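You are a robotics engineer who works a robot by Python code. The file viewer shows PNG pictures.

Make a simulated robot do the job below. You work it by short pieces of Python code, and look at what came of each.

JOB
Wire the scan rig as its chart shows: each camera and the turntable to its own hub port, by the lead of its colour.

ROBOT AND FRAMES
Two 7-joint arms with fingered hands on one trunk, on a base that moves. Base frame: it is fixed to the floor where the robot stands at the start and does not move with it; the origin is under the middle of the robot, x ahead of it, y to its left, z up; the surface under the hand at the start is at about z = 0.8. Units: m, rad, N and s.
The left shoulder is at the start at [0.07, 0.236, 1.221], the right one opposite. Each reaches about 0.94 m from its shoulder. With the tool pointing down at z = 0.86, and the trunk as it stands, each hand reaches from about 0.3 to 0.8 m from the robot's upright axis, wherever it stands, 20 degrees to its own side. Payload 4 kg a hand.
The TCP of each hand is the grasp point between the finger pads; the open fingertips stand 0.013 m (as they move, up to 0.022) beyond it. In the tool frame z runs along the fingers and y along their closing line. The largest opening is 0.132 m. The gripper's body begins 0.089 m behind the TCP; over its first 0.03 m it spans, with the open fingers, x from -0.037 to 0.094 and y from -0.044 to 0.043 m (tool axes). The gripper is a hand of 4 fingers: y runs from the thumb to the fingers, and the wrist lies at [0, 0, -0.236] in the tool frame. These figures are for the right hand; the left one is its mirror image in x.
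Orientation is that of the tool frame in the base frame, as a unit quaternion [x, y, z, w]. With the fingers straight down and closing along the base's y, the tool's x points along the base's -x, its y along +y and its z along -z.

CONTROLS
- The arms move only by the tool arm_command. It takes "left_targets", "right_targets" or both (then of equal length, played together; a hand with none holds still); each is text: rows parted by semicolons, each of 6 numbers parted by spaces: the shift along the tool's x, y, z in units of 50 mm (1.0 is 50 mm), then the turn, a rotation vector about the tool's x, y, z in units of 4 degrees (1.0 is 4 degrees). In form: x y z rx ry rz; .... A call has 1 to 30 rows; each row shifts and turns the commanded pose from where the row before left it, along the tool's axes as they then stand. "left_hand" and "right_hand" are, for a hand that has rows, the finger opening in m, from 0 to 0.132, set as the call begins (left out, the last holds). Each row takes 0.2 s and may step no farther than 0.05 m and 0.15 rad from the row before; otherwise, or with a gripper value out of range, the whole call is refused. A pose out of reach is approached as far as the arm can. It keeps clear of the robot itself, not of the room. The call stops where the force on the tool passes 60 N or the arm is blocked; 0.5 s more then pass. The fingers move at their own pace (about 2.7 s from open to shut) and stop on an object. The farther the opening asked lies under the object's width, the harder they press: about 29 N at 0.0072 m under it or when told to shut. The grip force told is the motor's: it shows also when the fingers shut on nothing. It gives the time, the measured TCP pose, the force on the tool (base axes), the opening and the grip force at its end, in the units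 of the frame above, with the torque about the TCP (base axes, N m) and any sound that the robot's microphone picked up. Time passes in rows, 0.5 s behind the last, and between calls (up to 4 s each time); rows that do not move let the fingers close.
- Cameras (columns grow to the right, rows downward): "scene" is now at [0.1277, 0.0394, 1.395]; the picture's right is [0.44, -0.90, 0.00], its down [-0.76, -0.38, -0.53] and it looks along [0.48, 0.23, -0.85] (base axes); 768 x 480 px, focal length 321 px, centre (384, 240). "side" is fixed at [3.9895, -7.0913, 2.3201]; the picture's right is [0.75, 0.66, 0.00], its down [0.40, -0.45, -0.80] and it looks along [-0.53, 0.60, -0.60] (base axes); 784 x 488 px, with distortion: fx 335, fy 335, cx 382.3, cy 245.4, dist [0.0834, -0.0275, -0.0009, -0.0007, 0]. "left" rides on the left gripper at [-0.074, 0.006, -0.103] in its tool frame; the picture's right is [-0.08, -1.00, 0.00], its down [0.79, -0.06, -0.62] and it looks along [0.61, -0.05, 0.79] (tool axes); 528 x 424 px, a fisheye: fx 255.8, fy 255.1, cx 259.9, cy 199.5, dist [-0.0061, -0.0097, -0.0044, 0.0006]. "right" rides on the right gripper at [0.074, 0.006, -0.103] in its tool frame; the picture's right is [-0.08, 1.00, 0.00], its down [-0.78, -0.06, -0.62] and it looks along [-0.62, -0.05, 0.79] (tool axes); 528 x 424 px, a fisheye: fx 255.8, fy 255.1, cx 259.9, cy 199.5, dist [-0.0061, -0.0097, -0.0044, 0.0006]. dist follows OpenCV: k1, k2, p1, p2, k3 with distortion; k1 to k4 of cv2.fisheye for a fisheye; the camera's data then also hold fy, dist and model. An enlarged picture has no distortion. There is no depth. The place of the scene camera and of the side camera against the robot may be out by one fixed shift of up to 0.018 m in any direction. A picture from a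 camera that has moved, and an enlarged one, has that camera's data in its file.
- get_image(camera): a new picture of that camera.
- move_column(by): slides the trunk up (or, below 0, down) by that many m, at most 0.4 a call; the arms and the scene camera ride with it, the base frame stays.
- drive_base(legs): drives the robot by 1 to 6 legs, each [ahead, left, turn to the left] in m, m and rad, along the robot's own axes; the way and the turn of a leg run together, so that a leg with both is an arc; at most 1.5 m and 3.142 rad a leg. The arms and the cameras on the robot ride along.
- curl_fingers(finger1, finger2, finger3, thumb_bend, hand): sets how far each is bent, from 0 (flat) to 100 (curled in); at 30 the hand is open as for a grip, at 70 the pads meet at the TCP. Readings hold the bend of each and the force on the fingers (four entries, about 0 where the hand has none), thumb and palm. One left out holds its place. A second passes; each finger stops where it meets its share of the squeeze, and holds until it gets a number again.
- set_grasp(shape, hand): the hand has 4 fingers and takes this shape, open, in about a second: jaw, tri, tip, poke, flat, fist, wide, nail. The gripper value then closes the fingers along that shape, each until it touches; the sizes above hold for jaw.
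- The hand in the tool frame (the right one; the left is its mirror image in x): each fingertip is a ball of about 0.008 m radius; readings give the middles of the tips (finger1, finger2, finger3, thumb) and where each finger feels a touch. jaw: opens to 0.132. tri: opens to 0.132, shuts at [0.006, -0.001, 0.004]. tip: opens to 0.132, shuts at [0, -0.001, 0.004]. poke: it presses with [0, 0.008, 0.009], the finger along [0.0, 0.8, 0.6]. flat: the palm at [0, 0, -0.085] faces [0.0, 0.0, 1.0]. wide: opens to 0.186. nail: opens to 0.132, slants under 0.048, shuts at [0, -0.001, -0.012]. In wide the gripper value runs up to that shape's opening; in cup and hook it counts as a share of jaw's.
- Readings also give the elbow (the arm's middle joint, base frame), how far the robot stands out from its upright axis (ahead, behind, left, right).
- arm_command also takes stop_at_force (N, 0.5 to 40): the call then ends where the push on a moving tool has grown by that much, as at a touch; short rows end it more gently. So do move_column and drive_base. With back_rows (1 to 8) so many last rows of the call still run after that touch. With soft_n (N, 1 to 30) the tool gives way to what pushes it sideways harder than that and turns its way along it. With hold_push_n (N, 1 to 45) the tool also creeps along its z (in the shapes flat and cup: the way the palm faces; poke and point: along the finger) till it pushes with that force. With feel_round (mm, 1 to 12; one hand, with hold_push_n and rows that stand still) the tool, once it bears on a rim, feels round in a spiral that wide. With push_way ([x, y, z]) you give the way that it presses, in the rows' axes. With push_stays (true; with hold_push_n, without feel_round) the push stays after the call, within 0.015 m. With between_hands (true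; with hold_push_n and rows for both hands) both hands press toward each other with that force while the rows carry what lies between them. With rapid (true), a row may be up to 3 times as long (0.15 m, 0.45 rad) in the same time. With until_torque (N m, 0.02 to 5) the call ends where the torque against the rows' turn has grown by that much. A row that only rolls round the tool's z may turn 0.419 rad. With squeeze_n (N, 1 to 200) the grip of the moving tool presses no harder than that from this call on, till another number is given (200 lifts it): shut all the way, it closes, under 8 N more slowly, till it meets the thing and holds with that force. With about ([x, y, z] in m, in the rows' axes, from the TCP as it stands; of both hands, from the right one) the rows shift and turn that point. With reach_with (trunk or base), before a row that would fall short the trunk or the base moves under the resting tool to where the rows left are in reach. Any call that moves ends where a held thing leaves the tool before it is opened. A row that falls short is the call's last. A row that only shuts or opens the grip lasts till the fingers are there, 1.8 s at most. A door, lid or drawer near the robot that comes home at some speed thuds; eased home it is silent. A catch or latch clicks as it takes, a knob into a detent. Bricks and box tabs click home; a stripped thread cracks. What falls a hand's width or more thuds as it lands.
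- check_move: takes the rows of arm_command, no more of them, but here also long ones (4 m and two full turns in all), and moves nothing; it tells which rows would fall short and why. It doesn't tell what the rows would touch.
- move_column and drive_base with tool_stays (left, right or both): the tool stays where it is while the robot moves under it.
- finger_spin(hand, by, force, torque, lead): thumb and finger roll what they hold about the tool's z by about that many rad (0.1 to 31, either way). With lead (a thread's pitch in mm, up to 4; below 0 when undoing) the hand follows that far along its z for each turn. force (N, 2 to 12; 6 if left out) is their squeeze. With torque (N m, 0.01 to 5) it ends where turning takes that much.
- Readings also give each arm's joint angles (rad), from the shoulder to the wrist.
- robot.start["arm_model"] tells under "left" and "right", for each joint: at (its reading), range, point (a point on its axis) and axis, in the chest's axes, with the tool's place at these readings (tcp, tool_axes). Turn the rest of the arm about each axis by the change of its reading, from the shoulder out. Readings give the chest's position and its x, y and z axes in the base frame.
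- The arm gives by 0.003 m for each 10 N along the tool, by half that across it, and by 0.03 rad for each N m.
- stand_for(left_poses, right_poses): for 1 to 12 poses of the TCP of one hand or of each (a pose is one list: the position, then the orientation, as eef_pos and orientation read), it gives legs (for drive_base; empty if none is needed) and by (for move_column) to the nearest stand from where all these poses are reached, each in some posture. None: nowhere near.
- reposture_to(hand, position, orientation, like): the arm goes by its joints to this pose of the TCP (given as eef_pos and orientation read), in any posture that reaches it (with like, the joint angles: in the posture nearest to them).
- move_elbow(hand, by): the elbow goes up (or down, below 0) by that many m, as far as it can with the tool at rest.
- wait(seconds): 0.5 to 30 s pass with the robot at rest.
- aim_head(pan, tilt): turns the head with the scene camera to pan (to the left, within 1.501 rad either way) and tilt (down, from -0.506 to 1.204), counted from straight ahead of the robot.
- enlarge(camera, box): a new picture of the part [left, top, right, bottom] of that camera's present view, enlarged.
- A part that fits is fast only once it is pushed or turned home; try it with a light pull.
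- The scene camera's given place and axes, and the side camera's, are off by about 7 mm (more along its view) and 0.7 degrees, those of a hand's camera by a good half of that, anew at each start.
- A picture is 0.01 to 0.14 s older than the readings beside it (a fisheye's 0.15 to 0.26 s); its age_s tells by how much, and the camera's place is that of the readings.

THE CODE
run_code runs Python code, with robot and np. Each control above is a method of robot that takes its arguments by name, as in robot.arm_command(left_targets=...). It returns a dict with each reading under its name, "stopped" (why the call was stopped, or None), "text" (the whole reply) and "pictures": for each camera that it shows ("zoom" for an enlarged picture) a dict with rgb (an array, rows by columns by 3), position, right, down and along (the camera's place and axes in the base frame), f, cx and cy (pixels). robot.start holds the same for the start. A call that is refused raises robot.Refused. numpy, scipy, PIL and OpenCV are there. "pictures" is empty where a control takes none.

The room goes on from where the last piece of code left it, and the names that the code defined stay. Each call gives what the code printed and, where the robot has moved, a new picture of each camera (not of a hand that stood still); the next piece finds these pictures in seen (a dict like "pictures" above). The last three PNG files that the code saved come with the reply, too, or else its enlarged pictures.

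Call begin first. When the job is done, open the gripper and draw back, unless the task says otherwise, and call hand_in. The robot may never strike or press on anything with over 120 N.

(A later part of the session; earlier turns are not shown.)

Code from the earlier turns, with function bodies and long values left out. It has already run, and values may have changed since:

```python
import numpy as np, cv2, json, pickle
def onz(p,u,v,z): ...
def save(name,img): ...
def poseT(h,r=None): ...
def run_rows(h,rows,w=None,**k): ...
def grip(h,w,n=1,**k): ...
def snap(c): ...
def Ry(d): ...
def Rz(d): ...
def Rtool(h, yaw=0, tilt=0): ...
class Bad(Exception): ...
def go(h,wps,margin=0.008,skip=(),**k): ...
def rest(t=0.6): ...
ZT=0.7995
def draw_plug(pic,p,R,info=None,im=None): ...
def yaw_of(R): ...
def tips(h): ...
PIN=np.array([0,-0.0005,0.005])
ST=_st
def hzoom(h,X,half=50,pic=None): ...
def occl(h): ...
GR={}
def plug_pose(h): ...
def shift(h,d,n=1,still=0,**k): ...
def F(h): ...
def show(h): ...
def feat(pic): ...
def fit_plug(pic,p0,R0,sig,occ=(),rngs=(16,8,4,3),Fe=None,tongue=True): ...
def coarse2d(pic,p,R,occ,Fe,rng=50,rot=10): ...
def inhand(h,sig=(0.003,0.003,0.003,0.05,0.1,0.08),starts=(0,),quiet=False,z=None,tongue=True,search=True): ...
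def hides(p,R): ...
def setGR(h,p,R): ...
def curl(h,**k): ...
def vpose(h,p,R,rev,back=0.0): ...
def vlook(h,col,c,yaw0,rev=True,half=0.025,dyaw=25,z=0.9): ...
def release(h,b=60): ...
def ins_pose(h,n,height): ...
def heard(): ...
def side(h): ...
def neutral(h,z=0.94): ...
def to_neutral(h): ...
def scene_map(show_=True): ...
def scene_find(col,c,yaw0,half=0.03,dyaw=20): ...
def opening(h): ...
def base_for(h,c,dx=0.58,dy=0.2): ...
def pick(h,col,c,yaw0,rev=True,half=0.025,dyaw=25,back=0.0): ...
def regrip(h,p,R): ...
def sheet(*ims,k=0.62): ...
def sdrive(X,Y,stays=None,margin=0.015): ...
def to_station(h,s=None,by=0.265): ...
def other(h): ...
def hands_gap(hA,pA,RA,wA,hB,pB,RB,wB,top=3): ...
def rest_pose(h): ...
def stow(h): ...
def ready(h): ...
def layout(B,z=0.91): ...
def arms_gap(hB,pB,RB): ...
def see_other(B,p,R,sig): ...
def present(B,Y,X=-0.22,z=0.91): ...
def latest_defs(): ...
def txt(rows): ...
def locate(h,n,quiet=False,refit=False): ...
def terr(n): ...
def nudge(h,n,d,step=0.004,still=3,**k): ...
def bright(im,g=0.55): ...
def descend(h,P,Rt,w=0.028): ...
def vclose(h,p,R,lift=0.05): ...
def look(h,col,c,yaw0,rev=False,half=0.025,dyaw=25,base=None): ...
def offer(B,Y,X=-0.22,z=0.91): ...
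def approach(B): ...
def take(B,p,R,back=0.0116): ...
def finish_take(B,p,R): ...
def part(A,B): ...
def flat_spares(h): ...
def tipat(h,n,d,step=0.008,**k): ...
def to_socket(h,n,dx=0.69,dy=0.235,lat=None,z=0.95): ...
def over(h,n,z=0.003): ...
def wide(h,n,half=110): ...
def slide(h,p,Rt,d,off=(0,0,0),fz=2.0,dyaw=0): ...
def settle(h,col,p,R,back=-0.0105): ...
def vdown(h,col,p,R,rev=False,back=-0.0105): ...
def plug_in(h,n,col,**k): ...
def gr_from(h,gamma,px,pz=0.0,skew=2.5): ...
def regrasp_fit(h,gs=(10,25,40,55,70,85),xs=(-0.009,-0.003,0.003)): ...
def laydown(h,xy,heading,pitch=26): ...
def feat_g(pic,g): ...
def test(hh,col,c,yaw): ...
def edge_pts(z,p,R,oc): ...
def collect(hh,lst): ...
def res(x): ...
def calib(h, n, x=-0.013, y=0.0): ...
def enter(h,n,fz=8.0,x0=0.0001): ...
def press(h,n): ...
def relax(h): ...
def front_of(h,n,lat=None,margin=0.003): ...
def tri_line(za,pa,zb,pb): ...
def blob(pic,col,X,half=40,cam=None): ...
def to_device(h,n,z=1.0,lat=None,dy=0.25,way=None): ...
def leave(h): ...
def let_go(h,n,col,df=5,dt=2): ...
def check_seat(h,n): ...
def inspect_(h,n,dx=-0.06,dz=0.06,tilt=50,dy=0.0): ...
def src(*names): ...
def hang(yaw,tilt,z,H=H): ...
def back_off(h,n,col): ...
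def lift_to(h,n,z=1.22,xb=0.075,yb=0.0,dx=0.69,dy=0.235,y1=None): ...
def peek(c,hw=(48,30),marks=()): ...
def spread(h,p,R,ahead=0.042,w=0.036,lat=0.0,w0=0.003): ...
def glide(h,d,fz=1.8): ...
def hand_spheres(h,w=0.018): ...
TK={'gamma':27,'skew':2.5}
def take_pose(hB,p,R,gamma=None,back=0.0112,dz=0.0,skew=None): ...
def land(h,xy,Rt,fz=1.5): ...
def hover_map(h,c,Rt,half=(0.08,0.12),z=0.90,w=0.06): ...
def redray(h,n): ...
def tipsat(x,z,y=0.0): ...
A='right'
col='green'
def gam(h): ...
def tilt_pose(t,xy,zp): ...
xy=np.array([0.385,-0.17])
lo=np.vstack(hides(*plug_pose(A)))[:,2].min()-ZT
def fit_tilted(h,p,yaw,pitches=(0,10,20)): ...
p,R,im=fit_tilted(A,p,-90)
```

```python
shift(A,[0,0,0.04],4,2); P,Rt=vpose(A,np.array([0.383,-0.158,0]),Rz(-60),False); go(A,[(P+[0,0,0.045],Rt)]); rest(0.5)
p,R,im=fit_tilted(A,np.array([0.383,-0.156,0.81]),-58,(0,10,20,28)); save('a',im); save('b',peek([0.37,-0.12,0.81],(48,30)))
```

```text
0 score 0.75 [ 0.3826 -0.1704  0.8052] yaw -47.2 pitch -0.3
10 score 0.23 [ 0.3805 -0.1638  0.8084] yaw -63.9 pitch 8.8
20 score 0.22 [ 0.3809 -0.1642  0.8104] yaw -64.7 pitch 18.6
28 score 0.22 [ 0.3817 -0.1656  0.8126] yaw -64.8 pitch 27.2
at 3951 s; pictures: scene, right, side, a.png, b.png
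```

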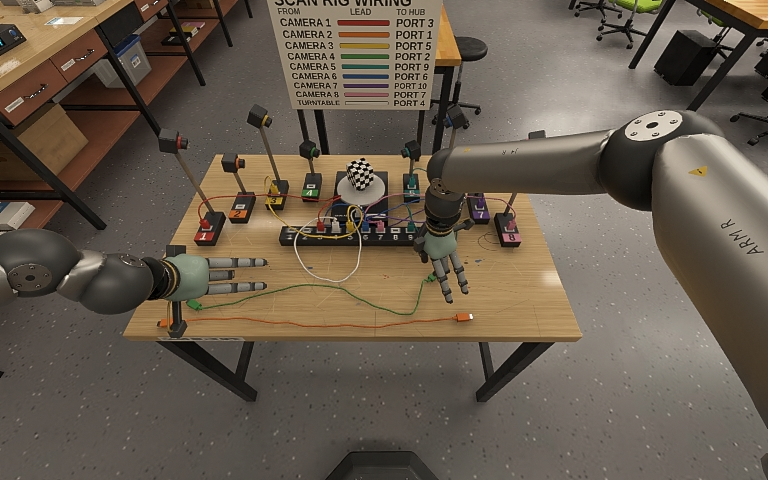

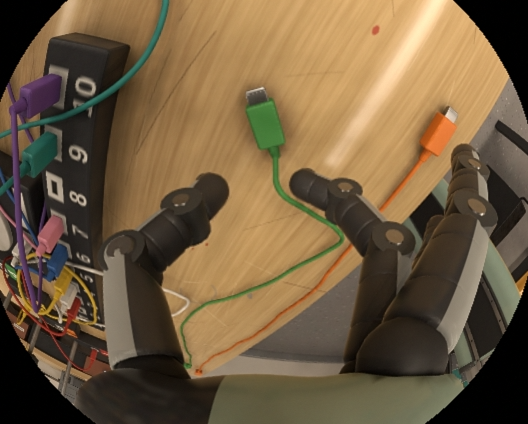

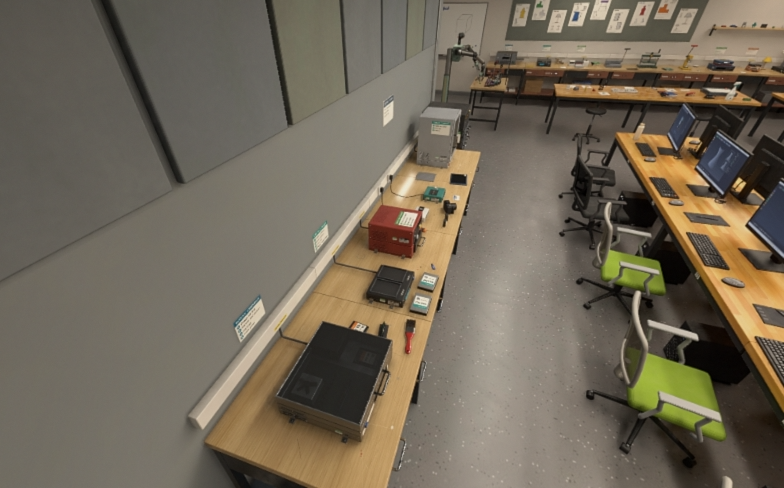

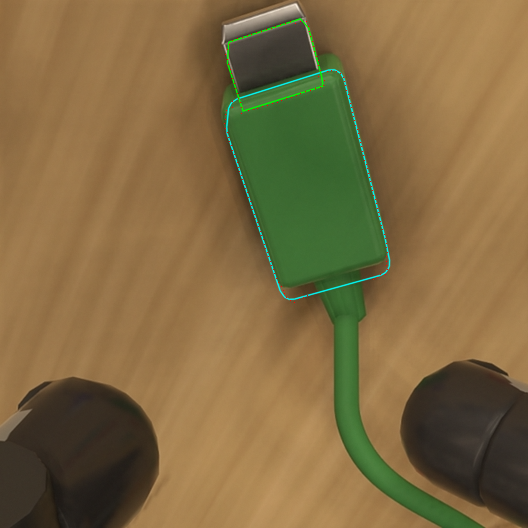

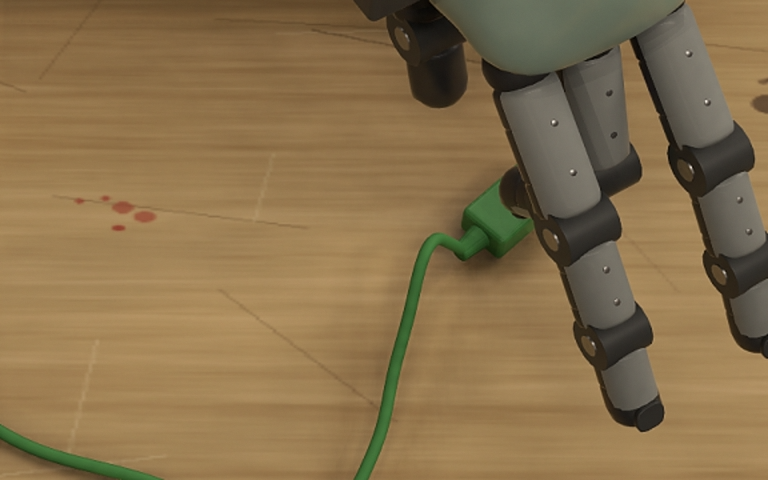

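```python
p,R,im=vlook(A,col,(0.384,-0.172),-47,False,0.015,15,z=0.86); assert ST['score']>0.7
p,R,im1=vdown(A,col,p,R,back=-0.0112); im2=vclose(A,p,R); assert gam(A)>86
pa,Ra=poseT(A); go(A,[(np.r_[pa[0],pa[1]+0.03,0.92],Ra)],stop_at_force=2)
im0=offer('left',-0.06,z=0.92); p,R,im=approach('left'); sheet(im2,im0,im,k=0.7)
```

```text
green p [ 0.3833 -0.173   0.8053] yaw -47.1 inl 0.90 score 0.84
green p [ 0.3839 -0.1726  0.8053] yaw -46.9 inl 0.96 score 0.89
green p [ 0.3832 -0.1728  0.8057] yaw -47.0 inl 0.88 score 0.81
green p [ 0.3835 -0.1732  0.8046] yaw -47.0 inl 0.87 score 0.80
green p [ 0.3838 -0.1734  0.8049] yaw -47.1 inl 0.90 score 0.85
down: heights [ 9.8 11.9] ff [0.0, 0.1, 0.0, 0.0, 5.9, 0.1] F [-1.4 -0.1  6.9] tips in plug [[11.4, -22.0, 4.5], [11.4, 22.8, 6.7]]
inhand: pinch in plug [12.5  0.1  4.7] gamma 88.3 change [-1.   2.2 -0.2] [1.8 1.1 3.4] inl 0.95 score 0.86
inhand: pinch in plug [13.3  0.1  6. ] gamma 87.6 change [-0.8 -0.1 -1.2] [-0.7  0.8  0.1] inl 0.97 score 0.86
ff [0.0, 14.1, 0.1, 0.1, 14.0, 0.0] open 0.0132 F [ 0.1 -0.2  0.1]
inhand: pinch in plug [13.1  0.2  5. ] gamma 89.9 change [ 0.4 -0.   0.5] [ 0.2 -2.4 -0.4] inl 0.75 score 0.73
[(('finger', 'thumb'), 0.0062), (('thumb', 'finger'), 0.0092), (('palm', 'cam'), 0.0195), (('thumb', 'thumb'), 0.0252)]
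seen: off [1.4 0.8 2.3] [ 0.8 -1.5 -0.2] score 0.98
at 3987 s; pictures: scene, right, left, side, a.png
```

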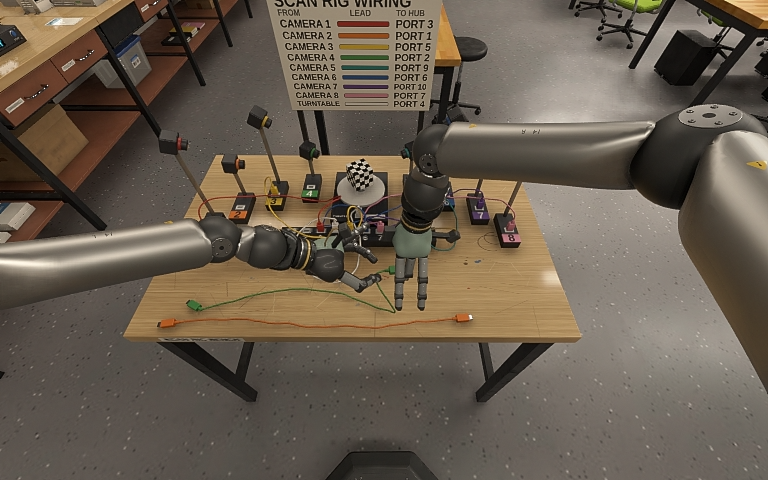

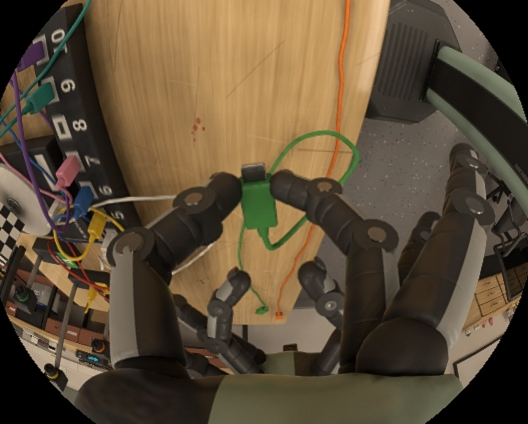

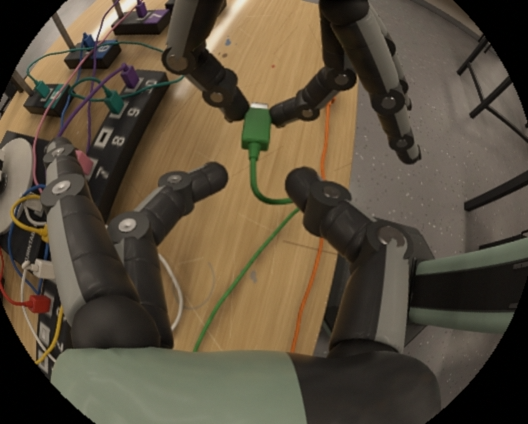

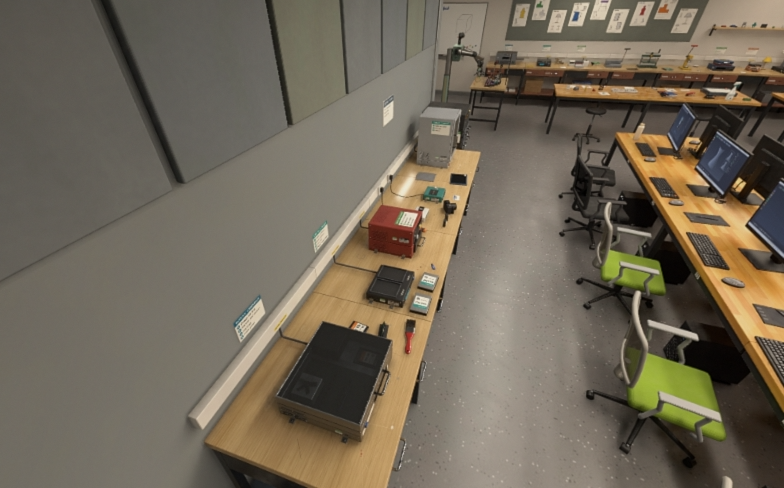

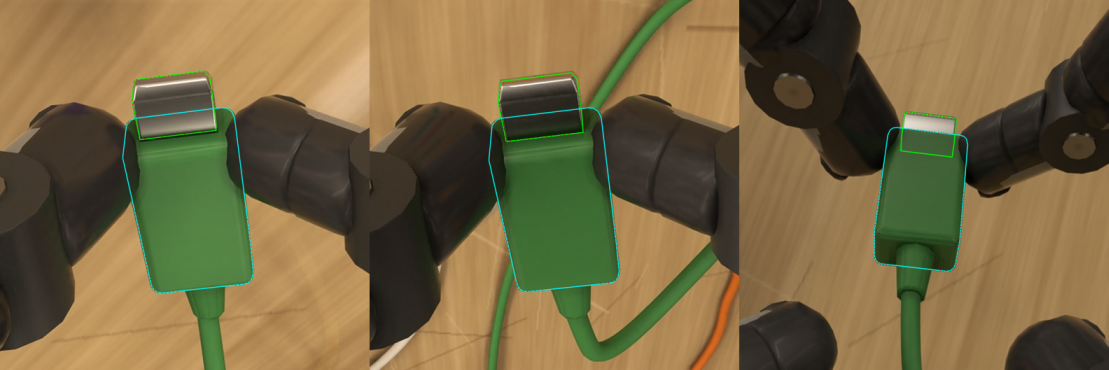

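```python
im0=take('left',p,R,back=0.0098); h='left'; n='c4'
go(h,[(np.array([0.36,0.08,1.02]),Rtool(h,-20,40))],step=0.02,stop_at_force=2.5)
for b in [35,50,50,48]: curl(h,finger1=b,finger3=b)
P,Rt=ins_pose(h,n,0.0); go(h,[(np.array([0.40,0.23,1.03]),Rt)],step=0.02)
sdrive(-0.06,-0.055,stays=h)
go(h,[(np.r_[0.50,0.23,1.03],Rt),(np.r_[P[0]-0.05,P[1]+0.005,1.0],Rt)],step=0.015,stop_at_force=2.0); rest(0.5)
im1=inhand(h,search=False,sig=(0.001,0.001,0.001,0.03,0.05,0.03)); show(h); assert 22<gam(h)<33
im=front_of(h,n,0.0); sheet(im1,im,wide(h,n),k=0.7)
```

```text
seen: off [-0.4  0.6  0.6] [0.  0.  0.1] score 0.98
seen: off [ 0.6 -1.2 -0.6] [-0.2  0.  -0. ] score 0.98
seen: off [ 0.5  1.3 -0.5] [0.3 0.2 0.1] score 0.97
seen: off [-1.2 -0.7  0.8] [-0.  0. -0.] score 0.99
tips in plug [[-9.6, 23.2, -0.3], [-9.2, -23.5, -0.9]]
B [0.1, 5.0, 0.1, 0.0, 5.3, 0.1] A [0.1, 14.1, 0.0, 0.0, 14.3, 0.0] [-0.   0.2  0.1]
seen: off [0.1 0.1 0.2] [0.4 0.3 0. ] score 0.97
B [0.0, 12.4, 0.1, 0.0, 12.4, 0.0] tips in plug [[-8.3, 14.0, -1.9], [-9.6, -16.1, -1.1]]
inhand: pinch in plug [-8.1  0.1 -2.3] gamma 26.6 change [0.  0.2 0.5] [-1.3 -0.3 -1.3] inl 1.00 score 0.99
ff [0.0, 21.9, 0.0, 0.1, 22.0, 0.0]
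inhand: pinch in plug [-7.7  0.3 -2.5] gamma 28.5 change [-0.5 -0.2  0.5] [-0.3 -1.8 -0.1] inl 0.90 score 0.83
left fingers w 0.0573 bend [43.0, 67.0, 48.0, 65.0] ff [0.0, 22.1, 0.0, 0.1, 22.1, 0.1] tips [[-0.0229, 0.052, 0.0078], [-0.0005, 0.0129, 0.0053], [0.0233, 0.0435, 0.0063], [-0.0003, -0.0163, 0.0031]]
clear at seat [(0.0126, 'stand4', 'thumb'), (0.0167, 'ttbase', 'spare'), (0.0169, 'platter', 'spare')]
tip err [-20.2   1.2   8.1] turn [-0.1 -0.1  0. ] plug inl 0.93 sock inl 1.00 F [-0.5  0.2 -0.2]
at 4046 s; pictures: scene, right, left, side, a.png
```

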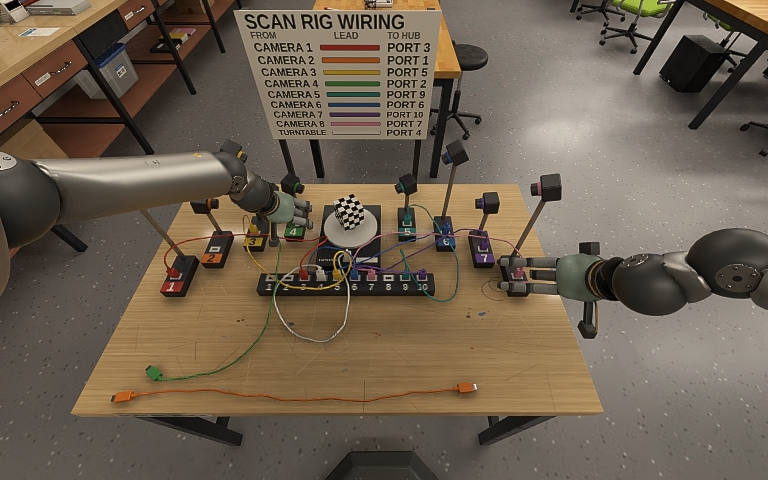

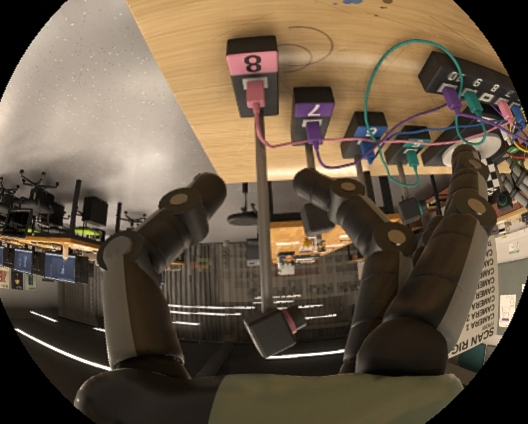

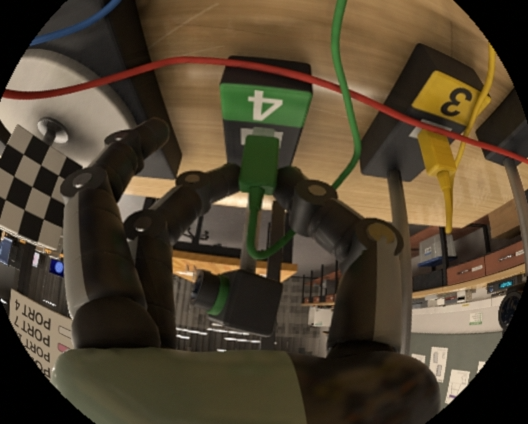

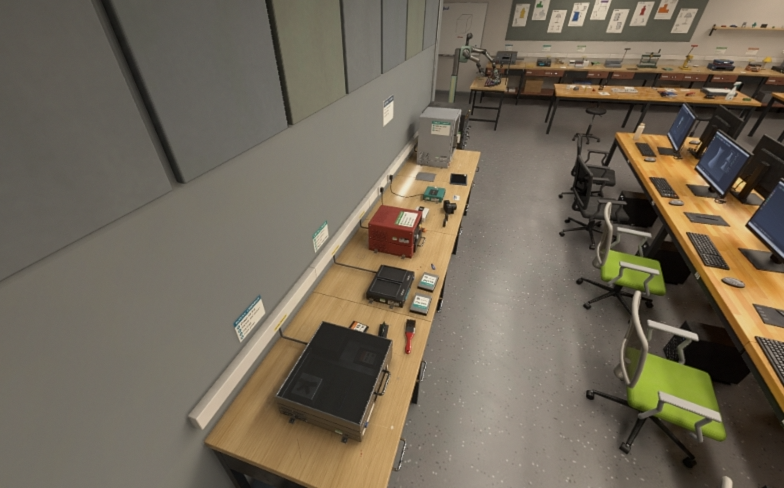

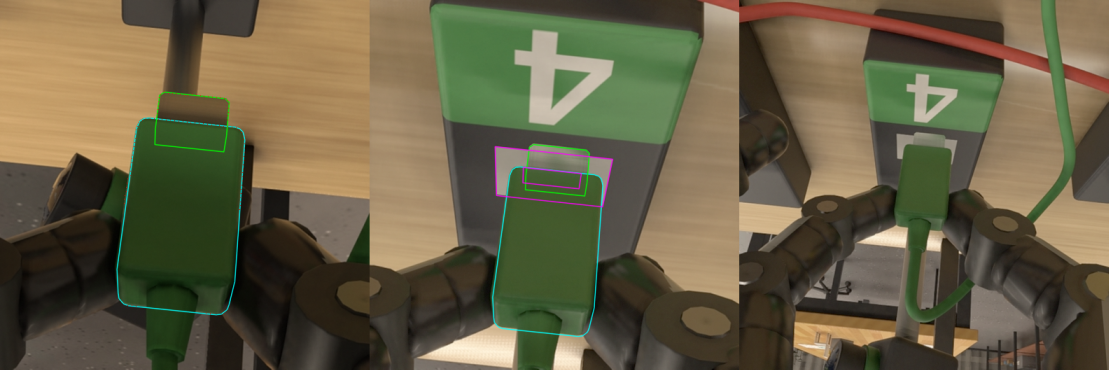

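```python
code='''
def press(h,n):
    snapped=False; log=[]; top=0
    for i in range(16):
        lat=F(h)[:2]; c=np.clip(lat*0.00012,-0.0004,0.0004)*(np.abs(lat)>2.0)
        shift(h,[c[0],c[1],-0.001],1,2); f=F(h); log.append(round(float(f[2]),1))
        if heard(): snapped=True; log.append('snap')
        if f[2]>(14.0 if snapped else 17) or np.linalg.norm(f[:2])>9: break
        if not snapped and f[2]<top-3.5: log.append('slip?'); break
        top=max(top,f[2])
    print(log,'F',f.round(1)); rest(0.5); im=locate(h,n,refit=True); e=terr(n)
    if not snapped or e[2]>-0.007: save('a',im); raise Bad('not home')
    relax(h); return im
'''
open('lib58.py','w').write(code); exec(code)
calib(h,n); over(h,n); plug_in(h,n,'green')
```

```text
touch [-0.0, -0.1, 0.0, 0.5, 2.1] tip [-14.  -0.   0.] -> along ray 0.5 mm
tip err [-13.1   0.5   4. ] turn [-0.1 -0.1  0. ] plug inl 1.00 sock inl 1.00 F [-0.1 -0.5 -0.3]
tip err [ 0.1 -0.9  5.9] turn [-0.1 -0.1  0. ] plug inl 0.96 sock inl 0.88 F [ 0.2 -0.4  0. ]
tip err [-0.4  0.1  3.2] turn [-0.1 -0.1  0. ] plug inl 0.96 sock inl 0.88 F [-0.3 -0.5  0.2]
tip err [0.2 0.7 0.6] turn [-0.1 -0.1  0. ] plug inl 0.89 sock inl 0.88 F [ 0.1 -0.2 -0.1]
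[-0.1, 0.8, 1.5, 2.7, 3.1, 4.2, 5.2, 6.1, 6.8, 7.5]
tip err [ 0.7  0.  -4.3] turn [0.5 1.3 0.8] plug inl 1.00 sock inl 0.97 F [0.1 0.1 7. ]
  > heard: snap
[8.8, 10.0, 10.8, 11.2, 8.3, 'snap', 10.4, 11.3, 13.7, 13.2, 15.3] F [-0.9  0.8 15.3]
tip err [ 0.3 -0.1 -9.2] turn [0.2 2.9 0.8] plug inl 1.00 sock inl 0.94 F [-1.3  0.7 15.8]
relaxed [ 1.6 -0.3  3.2]
released ff [0.0, 0.1, 0.0, 0.0, 0.0, 0.1] open 0.0246 F [-0.3  0.1  0. ]
[-0.2  0.6  0.3] [-0.2 -0.   0.2]
seated c4 gap mm -0.15 inl 1.00 0.94
at 4089 s; pictures: scene, left, side, a.png
```

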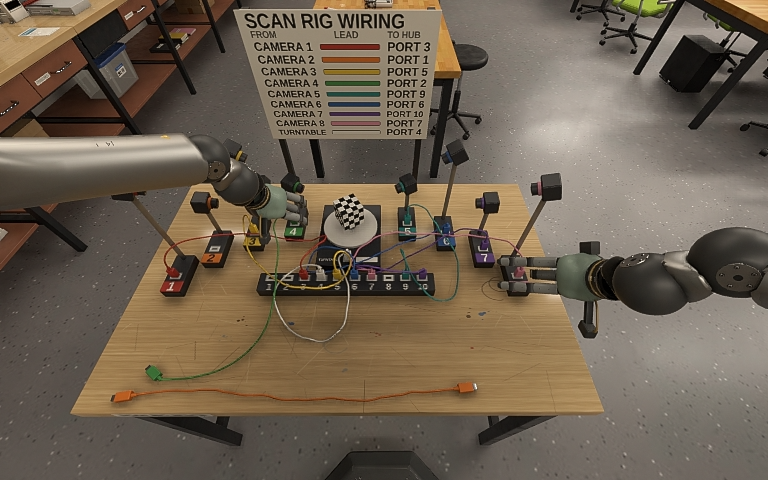

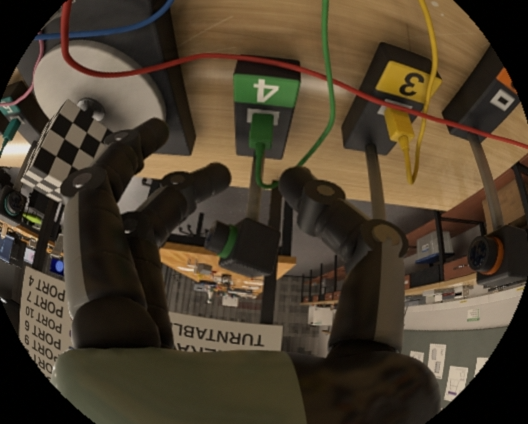

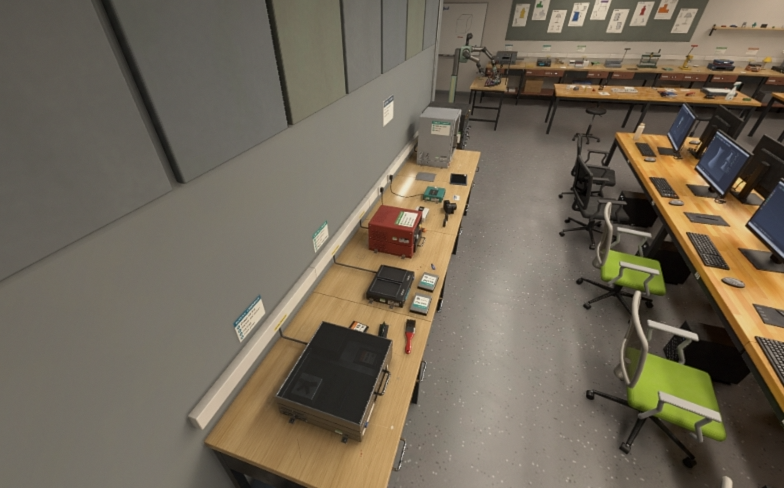

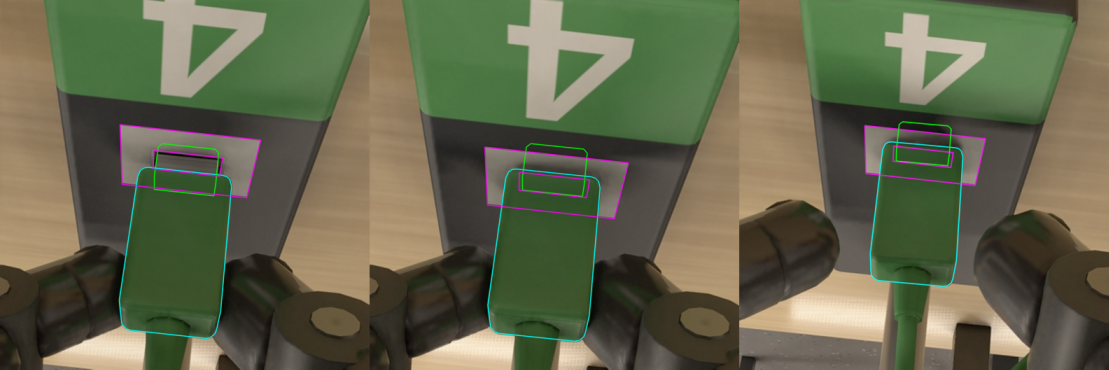

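```python
r=shift(h,[-0.02,0,0.07],7,1,stop_at_force=2); leave(h); A='left'; col='green'
sc=snap('scene'); print(onz(sc,154,373,0.806))
c=onz(sc,154,373,0.806)
p,R,im=look(A,col,(c[0],c[1]),55,half=0.035,dyaw=35); save('a',im)
```

```text
[0.2944 0.4512 0.806 ]
green p [0.2985 0.4291 0.8046] yaw 56.2 inl 0.80 score 0.75
at 4109 s; pictures: scene, right, left, side, a.png
```

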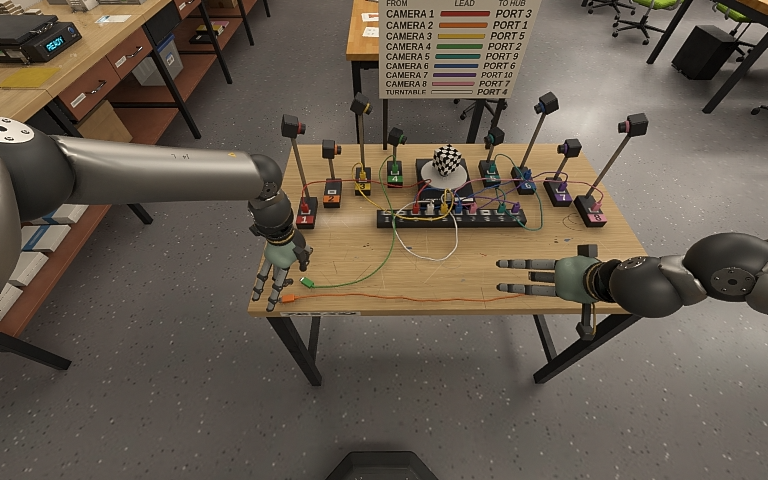

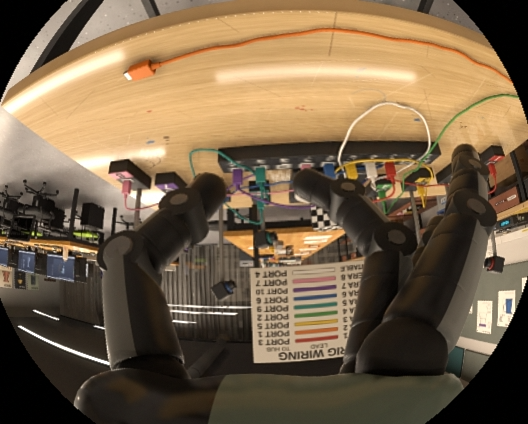

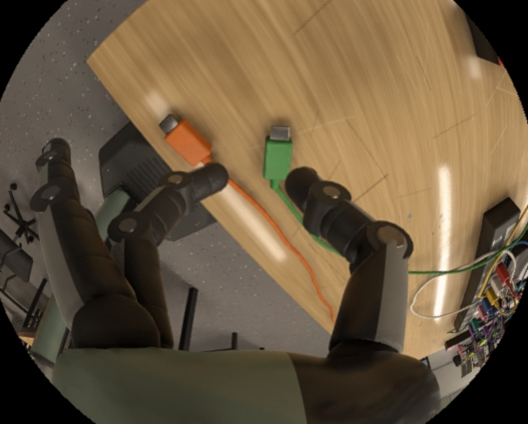

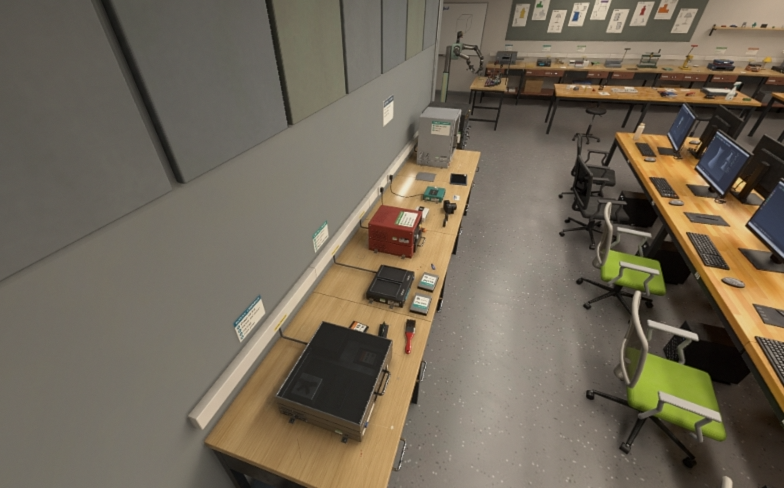

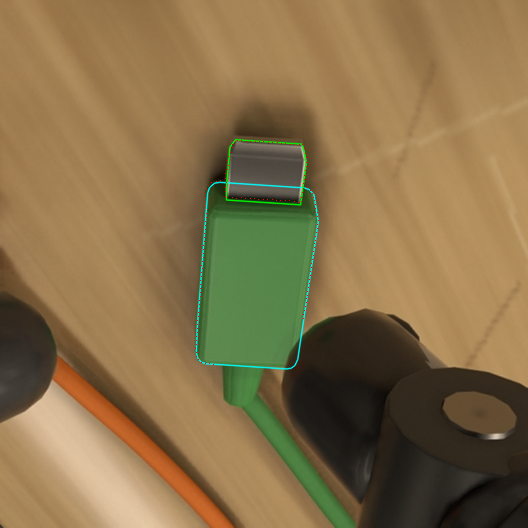

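```python
code='''
def vclose(h,p,R,lift=0.05):
    grip(h,0.0,6,squeeze_n=6); grip(h,0.0,4,squeeze_n=16); setGR(h,p,R); im=inhand(h,sig=(0.003,0.003,0.001,0.03,0.03,0.08))
    ff=ST['r'][h+'_finger forces']
    if min(ff[1],ff[4])<8 or opening(h)<0.008 or opening(h)>0.018: show(h); save('a',im); raise Bad('poor pinch')
    shift(h,[0,0,0.025],6,1); curl(h,finger1=0,finger3=0); shift(h,[0,0,lift-0.025],3,2); flat_spares(h)
    im=inhand(h,search=False); ff=ST['r'][h+'_finger forces']; print('ff',ff,'open %.4f'%opening(h),'F',F(h).round(1))
    if min(ff[1],ff[4])<8 or ST['score']<0.5: save('a',im); raise Bad('not held')
    return im
def gam(h): a=GR[h][1][:,0]; return np.degrees(np.arctan2(abs(a[0]),a[2]))
'''
open('lib59.py','w').write(code); exec(code)
p,R,im1=vdown(A,col,p,R,back=-0.0112); im2=vclose(A,p,R); sheet(im1,im2,k=0.9)
```

```text
green p [0.3001 0.4306 0.8054] yaw 56.1 inl 0.80 score 0.76
green p [0.3006 0.4315 0.805 ] yaw 56.0 inl 0.96 score 0.88
green p [0.2999 0.4301 0.8047] yaw 56.0 inl 0.95 score 0.87
down: heights [ 8.2 10.8] ff [0.0, 3.8, 0.0, 0.0, 2.5, 0.1] F [-1.2  0.7  6.1] tips in plug [[11.2, 22.3, 3.3], [11.1, -22.6, 5.8]]
inhand: pinch in plug [11.6  0.6  4.1] gamma 88.3 change [ 0.3 -0.9 -0.1] [-1.8  0.8 -3.5] inl 0.89 score 0.84
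inhand: pinch in plug [12.   0.5  4.8] gamma 88.1 change [-0.4  0.1 -0.6] [-0.1  0.1  0. ] inl 0.94 score 0.85
ff [0.0, 14.1, 0.1, 0.0, 14.1, 0.0] open 0.0140 F [ 0.1 -0.1  0.1]
at 4126 s; pictures: scene, left, side, a.png
```

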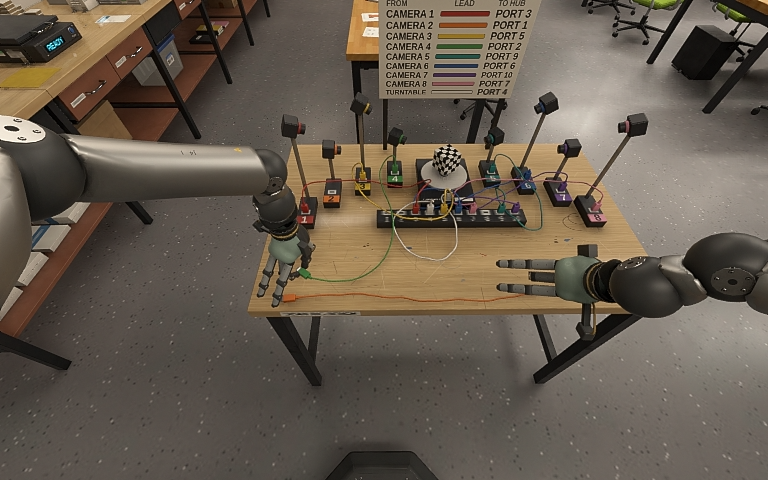

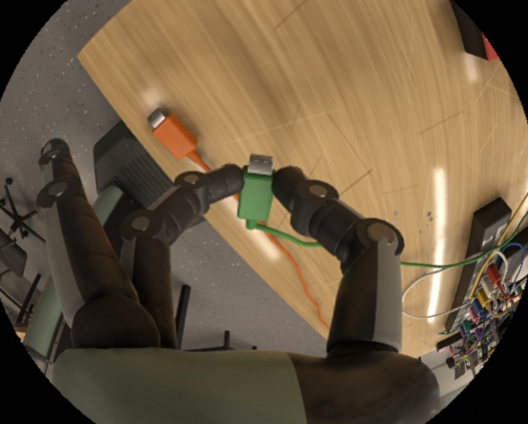

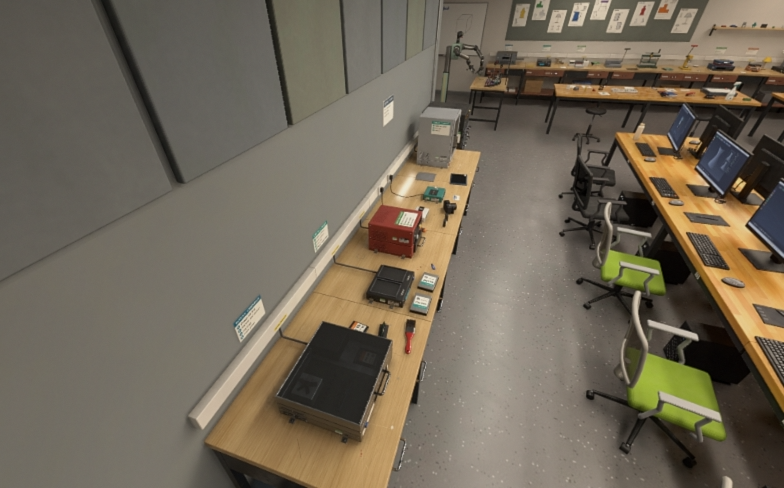

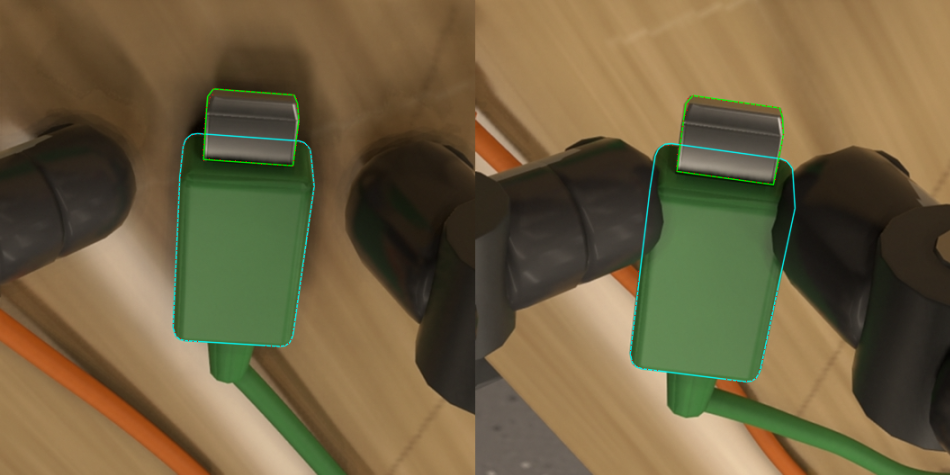

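```python
import inspect,glob,re
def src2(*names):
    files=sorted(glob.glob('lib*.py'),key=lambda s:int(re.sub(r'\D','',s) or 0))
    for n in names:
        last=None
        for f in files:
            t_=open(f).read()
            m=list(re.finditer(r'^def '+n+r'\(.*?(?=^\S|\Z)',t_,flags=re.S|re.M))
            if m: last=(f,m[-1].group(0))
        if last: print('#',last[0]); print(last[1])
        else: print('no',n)
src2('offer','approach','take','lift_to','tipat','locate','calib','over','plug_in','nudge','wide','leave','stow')
print(TK)
```

```text
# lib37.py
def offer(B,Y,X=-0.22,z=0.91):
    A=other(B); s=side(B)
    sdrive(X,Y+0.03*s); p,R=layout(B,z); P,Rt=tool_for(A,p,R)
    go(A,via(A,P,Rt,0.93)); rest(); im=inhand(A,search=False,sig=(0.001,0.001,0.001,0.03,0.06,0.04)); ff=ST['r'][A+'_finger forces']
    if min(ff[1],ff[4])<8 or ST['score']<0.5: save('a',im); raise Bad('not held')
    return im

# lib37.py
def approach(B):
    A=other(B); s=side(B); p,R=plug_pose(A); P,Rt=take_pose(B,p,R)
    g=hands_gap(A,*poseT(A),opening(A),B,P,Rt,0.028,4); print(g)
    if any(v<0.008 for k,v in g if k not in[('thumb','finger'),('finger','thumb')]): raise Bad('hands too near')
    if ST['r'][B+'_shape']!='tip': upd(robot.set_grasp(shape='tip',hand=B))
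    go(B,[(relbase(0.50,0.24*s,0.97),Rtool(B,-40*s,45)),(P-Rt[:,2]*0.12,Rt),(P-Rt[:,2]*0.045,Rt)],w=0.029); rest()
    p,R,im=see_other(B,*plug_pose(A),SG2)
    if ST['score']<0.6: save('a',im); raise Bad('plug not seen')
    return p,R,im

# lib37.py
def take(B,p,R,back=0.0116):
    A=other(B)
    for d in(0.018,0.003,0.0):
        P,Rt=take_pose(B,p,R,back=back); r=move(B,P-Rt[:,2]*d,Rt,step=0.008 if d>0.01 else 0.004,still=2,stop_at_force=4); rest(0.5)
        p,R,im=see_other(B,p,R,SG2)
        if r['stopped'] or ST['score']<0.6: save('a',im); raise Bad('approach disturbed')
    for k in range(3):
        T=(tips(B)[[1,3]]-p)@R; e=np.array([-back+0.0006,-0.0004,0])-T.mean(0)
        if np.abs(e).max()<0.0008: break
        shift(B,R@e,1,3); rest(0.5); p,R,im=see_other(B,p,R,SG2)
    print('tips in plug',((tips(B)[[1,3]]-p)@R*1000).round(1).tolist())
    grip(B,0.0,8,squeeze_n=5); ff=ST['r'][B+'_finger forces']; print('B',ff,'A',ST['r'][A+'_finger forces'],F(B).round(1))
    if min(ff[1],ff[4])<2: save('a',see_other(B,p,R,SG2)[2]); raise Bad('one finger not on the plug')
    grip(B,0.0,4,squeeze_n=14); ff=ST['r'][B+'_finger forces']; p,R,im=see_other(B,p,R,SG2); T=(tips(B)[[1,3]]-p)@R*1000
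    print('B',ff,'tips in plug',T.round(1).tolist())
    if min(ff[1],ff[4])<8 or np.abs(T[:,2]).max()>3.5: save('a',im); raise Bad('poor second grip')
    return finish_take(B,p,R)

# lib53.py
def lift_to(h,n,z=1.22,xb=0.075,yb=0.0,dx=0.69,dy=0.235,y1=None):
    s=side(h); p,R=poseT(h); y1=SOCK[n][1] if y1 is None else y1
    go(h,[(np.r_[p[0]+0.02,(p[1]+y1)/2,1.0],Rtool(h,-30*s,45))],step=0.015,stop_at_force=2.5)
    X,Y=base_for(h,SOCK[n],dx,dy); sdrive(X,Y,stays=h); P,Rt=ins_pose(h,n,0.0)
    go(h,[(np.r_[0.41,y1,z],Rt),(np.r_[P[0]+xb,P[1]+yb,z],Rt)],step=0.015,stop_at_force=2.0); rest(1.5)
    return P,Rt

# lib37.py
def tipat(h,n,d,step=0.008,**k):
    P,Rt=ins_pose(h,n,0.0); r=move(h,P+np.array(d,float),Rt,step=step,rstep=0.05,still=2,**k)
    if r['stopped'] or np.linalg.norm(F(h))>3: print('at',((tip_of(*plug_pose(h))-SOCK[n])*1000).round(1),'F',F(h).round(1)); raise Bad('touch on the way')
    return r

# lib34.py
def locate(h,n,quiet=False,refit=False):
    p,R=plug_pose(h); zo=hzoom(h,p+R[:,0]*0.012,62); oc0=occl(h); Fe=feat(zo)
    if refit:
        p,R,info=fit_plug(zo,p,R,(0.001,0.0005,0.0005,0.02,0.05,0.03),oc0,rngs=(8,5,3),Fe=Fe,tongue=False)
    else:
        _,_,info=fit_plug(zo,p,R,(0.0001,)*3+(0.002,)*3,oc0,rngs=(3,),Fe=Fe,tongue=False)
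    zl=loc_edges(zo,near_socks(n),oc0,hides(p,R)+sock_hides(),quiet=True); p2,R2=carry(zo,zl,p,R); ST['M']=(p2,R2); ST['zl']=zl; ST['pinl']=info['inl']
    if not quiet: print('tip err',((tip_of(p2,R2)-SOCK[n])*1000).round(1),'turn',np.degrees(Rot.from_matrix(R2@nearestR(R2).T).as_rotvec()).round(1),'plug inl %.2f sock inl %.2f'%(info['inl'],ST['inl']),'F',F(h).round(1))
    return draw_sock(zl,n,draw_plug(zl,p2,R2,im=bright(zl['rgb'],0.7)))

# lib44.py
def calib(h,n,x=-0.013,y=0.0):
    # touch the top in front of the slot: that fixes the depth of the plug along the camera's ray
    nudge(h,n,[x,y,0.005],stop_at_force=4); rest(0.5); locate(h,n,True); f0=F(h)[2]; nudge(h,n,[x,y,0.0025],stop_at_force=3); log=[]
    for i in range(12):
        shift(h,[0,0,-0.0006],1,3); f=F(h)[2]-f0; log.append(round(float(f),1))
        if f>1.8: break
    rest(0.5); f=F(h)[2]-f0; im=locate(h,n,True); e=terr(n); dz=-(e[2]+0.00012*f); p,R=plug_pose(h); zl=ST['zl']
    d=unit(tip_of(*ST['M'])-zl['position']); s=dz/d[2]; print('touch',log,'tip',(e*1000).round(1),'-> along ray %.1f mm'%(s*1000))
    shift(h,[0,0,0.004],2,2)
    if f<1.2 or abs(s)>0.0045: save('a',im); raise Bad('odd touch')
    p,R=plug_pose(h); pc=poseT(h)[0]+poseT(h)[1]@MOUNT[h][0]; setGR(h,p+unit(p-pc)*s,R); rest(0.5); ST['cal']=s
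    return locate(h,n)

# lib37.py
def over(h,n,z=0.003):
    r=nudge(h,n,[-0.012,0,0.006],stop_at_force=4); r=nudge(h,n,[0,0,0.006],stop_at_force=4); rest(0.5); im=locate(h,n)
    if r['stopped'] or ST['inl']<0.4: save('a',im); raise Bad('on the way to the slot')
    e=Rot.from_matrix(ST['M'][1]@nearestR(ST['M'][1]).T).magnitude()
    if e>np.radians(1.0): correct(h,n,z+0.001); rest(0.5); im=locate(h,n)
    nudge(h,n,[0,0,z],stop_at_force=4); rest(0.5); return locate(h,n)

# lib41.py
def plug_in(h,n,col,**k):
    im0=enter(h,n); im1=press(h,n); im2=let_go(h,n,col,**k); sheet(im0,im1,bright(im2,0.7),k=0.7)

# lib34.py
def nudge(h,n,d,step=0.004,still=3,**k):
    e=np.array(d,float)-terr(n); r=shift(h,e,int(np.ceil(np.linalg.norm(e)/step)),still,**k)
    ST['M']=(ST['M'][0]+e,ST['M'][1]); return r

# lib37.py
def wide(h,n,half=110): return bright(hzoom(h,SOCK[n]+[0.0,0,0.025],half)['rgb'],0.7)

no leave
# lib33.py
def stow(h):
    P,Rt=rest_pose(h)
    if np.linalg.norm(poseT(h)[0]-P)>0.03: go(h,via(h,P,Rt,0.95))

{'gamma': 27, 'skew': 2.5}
at 4126 s; pictures: none, as the robot has not moved
```

```python
A='left'; print(A,col if 'col' in dir() else None, gam(A))
pa,Ra=poseT(A); print(pa.round(3))
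r=go(A,[(np.r_[pa[0]+0.02,pa[1]-0.08,0.93],Ra)],stop_at_force=2); print(F(A).round(1))
im=offer('right',0.24,z=0.93); print(gam(A),F(A).round(1)); save('a',im)
```

```text
left green 88.1452754511828
[0.304 0.439 0.863]
[ 0.6 -0.2  0.8]
inhand: pinch in plug [11.8  0.4  4.2] gamma 88.7 change [0.3 0.  0.4] [-0.  -0.5  0.3] inl 0.95 score 0.84
88.6758635570199 [-0.4  0.   0.3]
at 4134 s; pictures: scene, right, left, side, a.png
```

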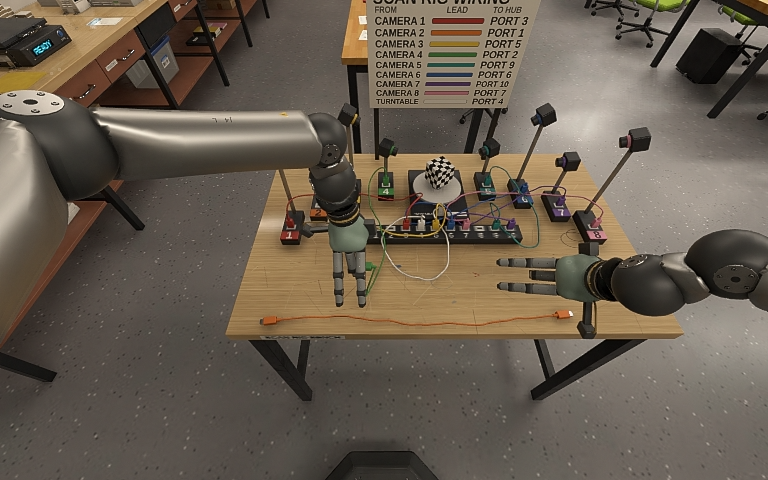

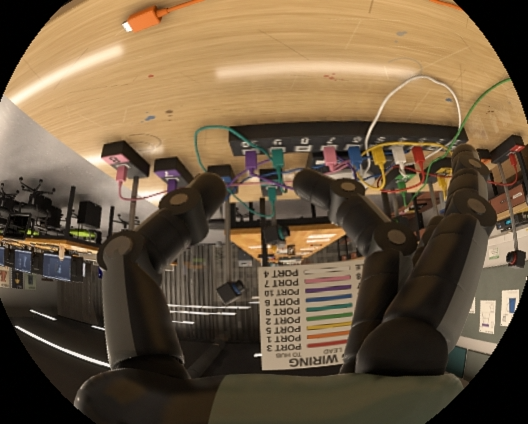

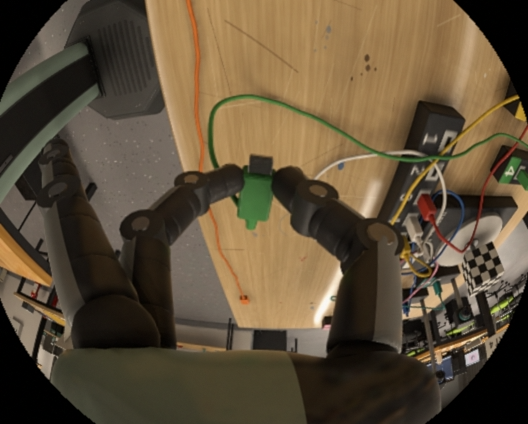

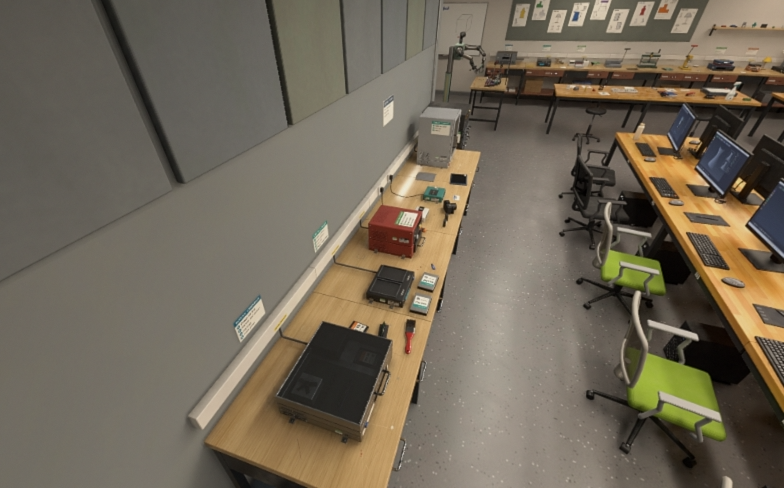

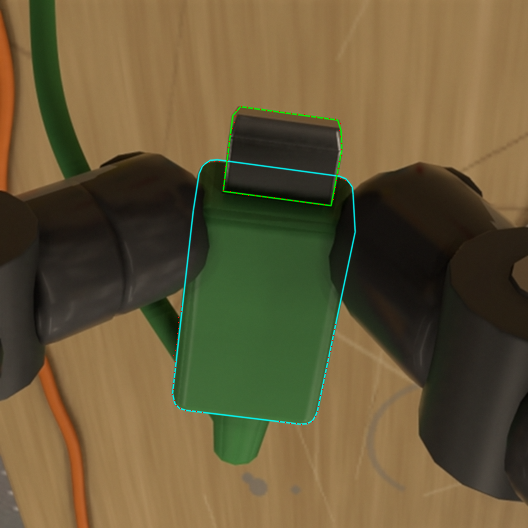

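```python
p,R,im=approach('right'); save('a',im)
```

```text
[(('finger', 'thumb'), 0.0046), (('thumb', 'finger'), 0.008), (('palm', 'cam'), 0.0155), (('thumb', 'thumb'), 0.0243)]
seen: off [ 2.5 -2.4  1.2] [-0.2 -1.6  0.1] score 0.97
at 4145 s; pictures: scene, right, side, a.png
```

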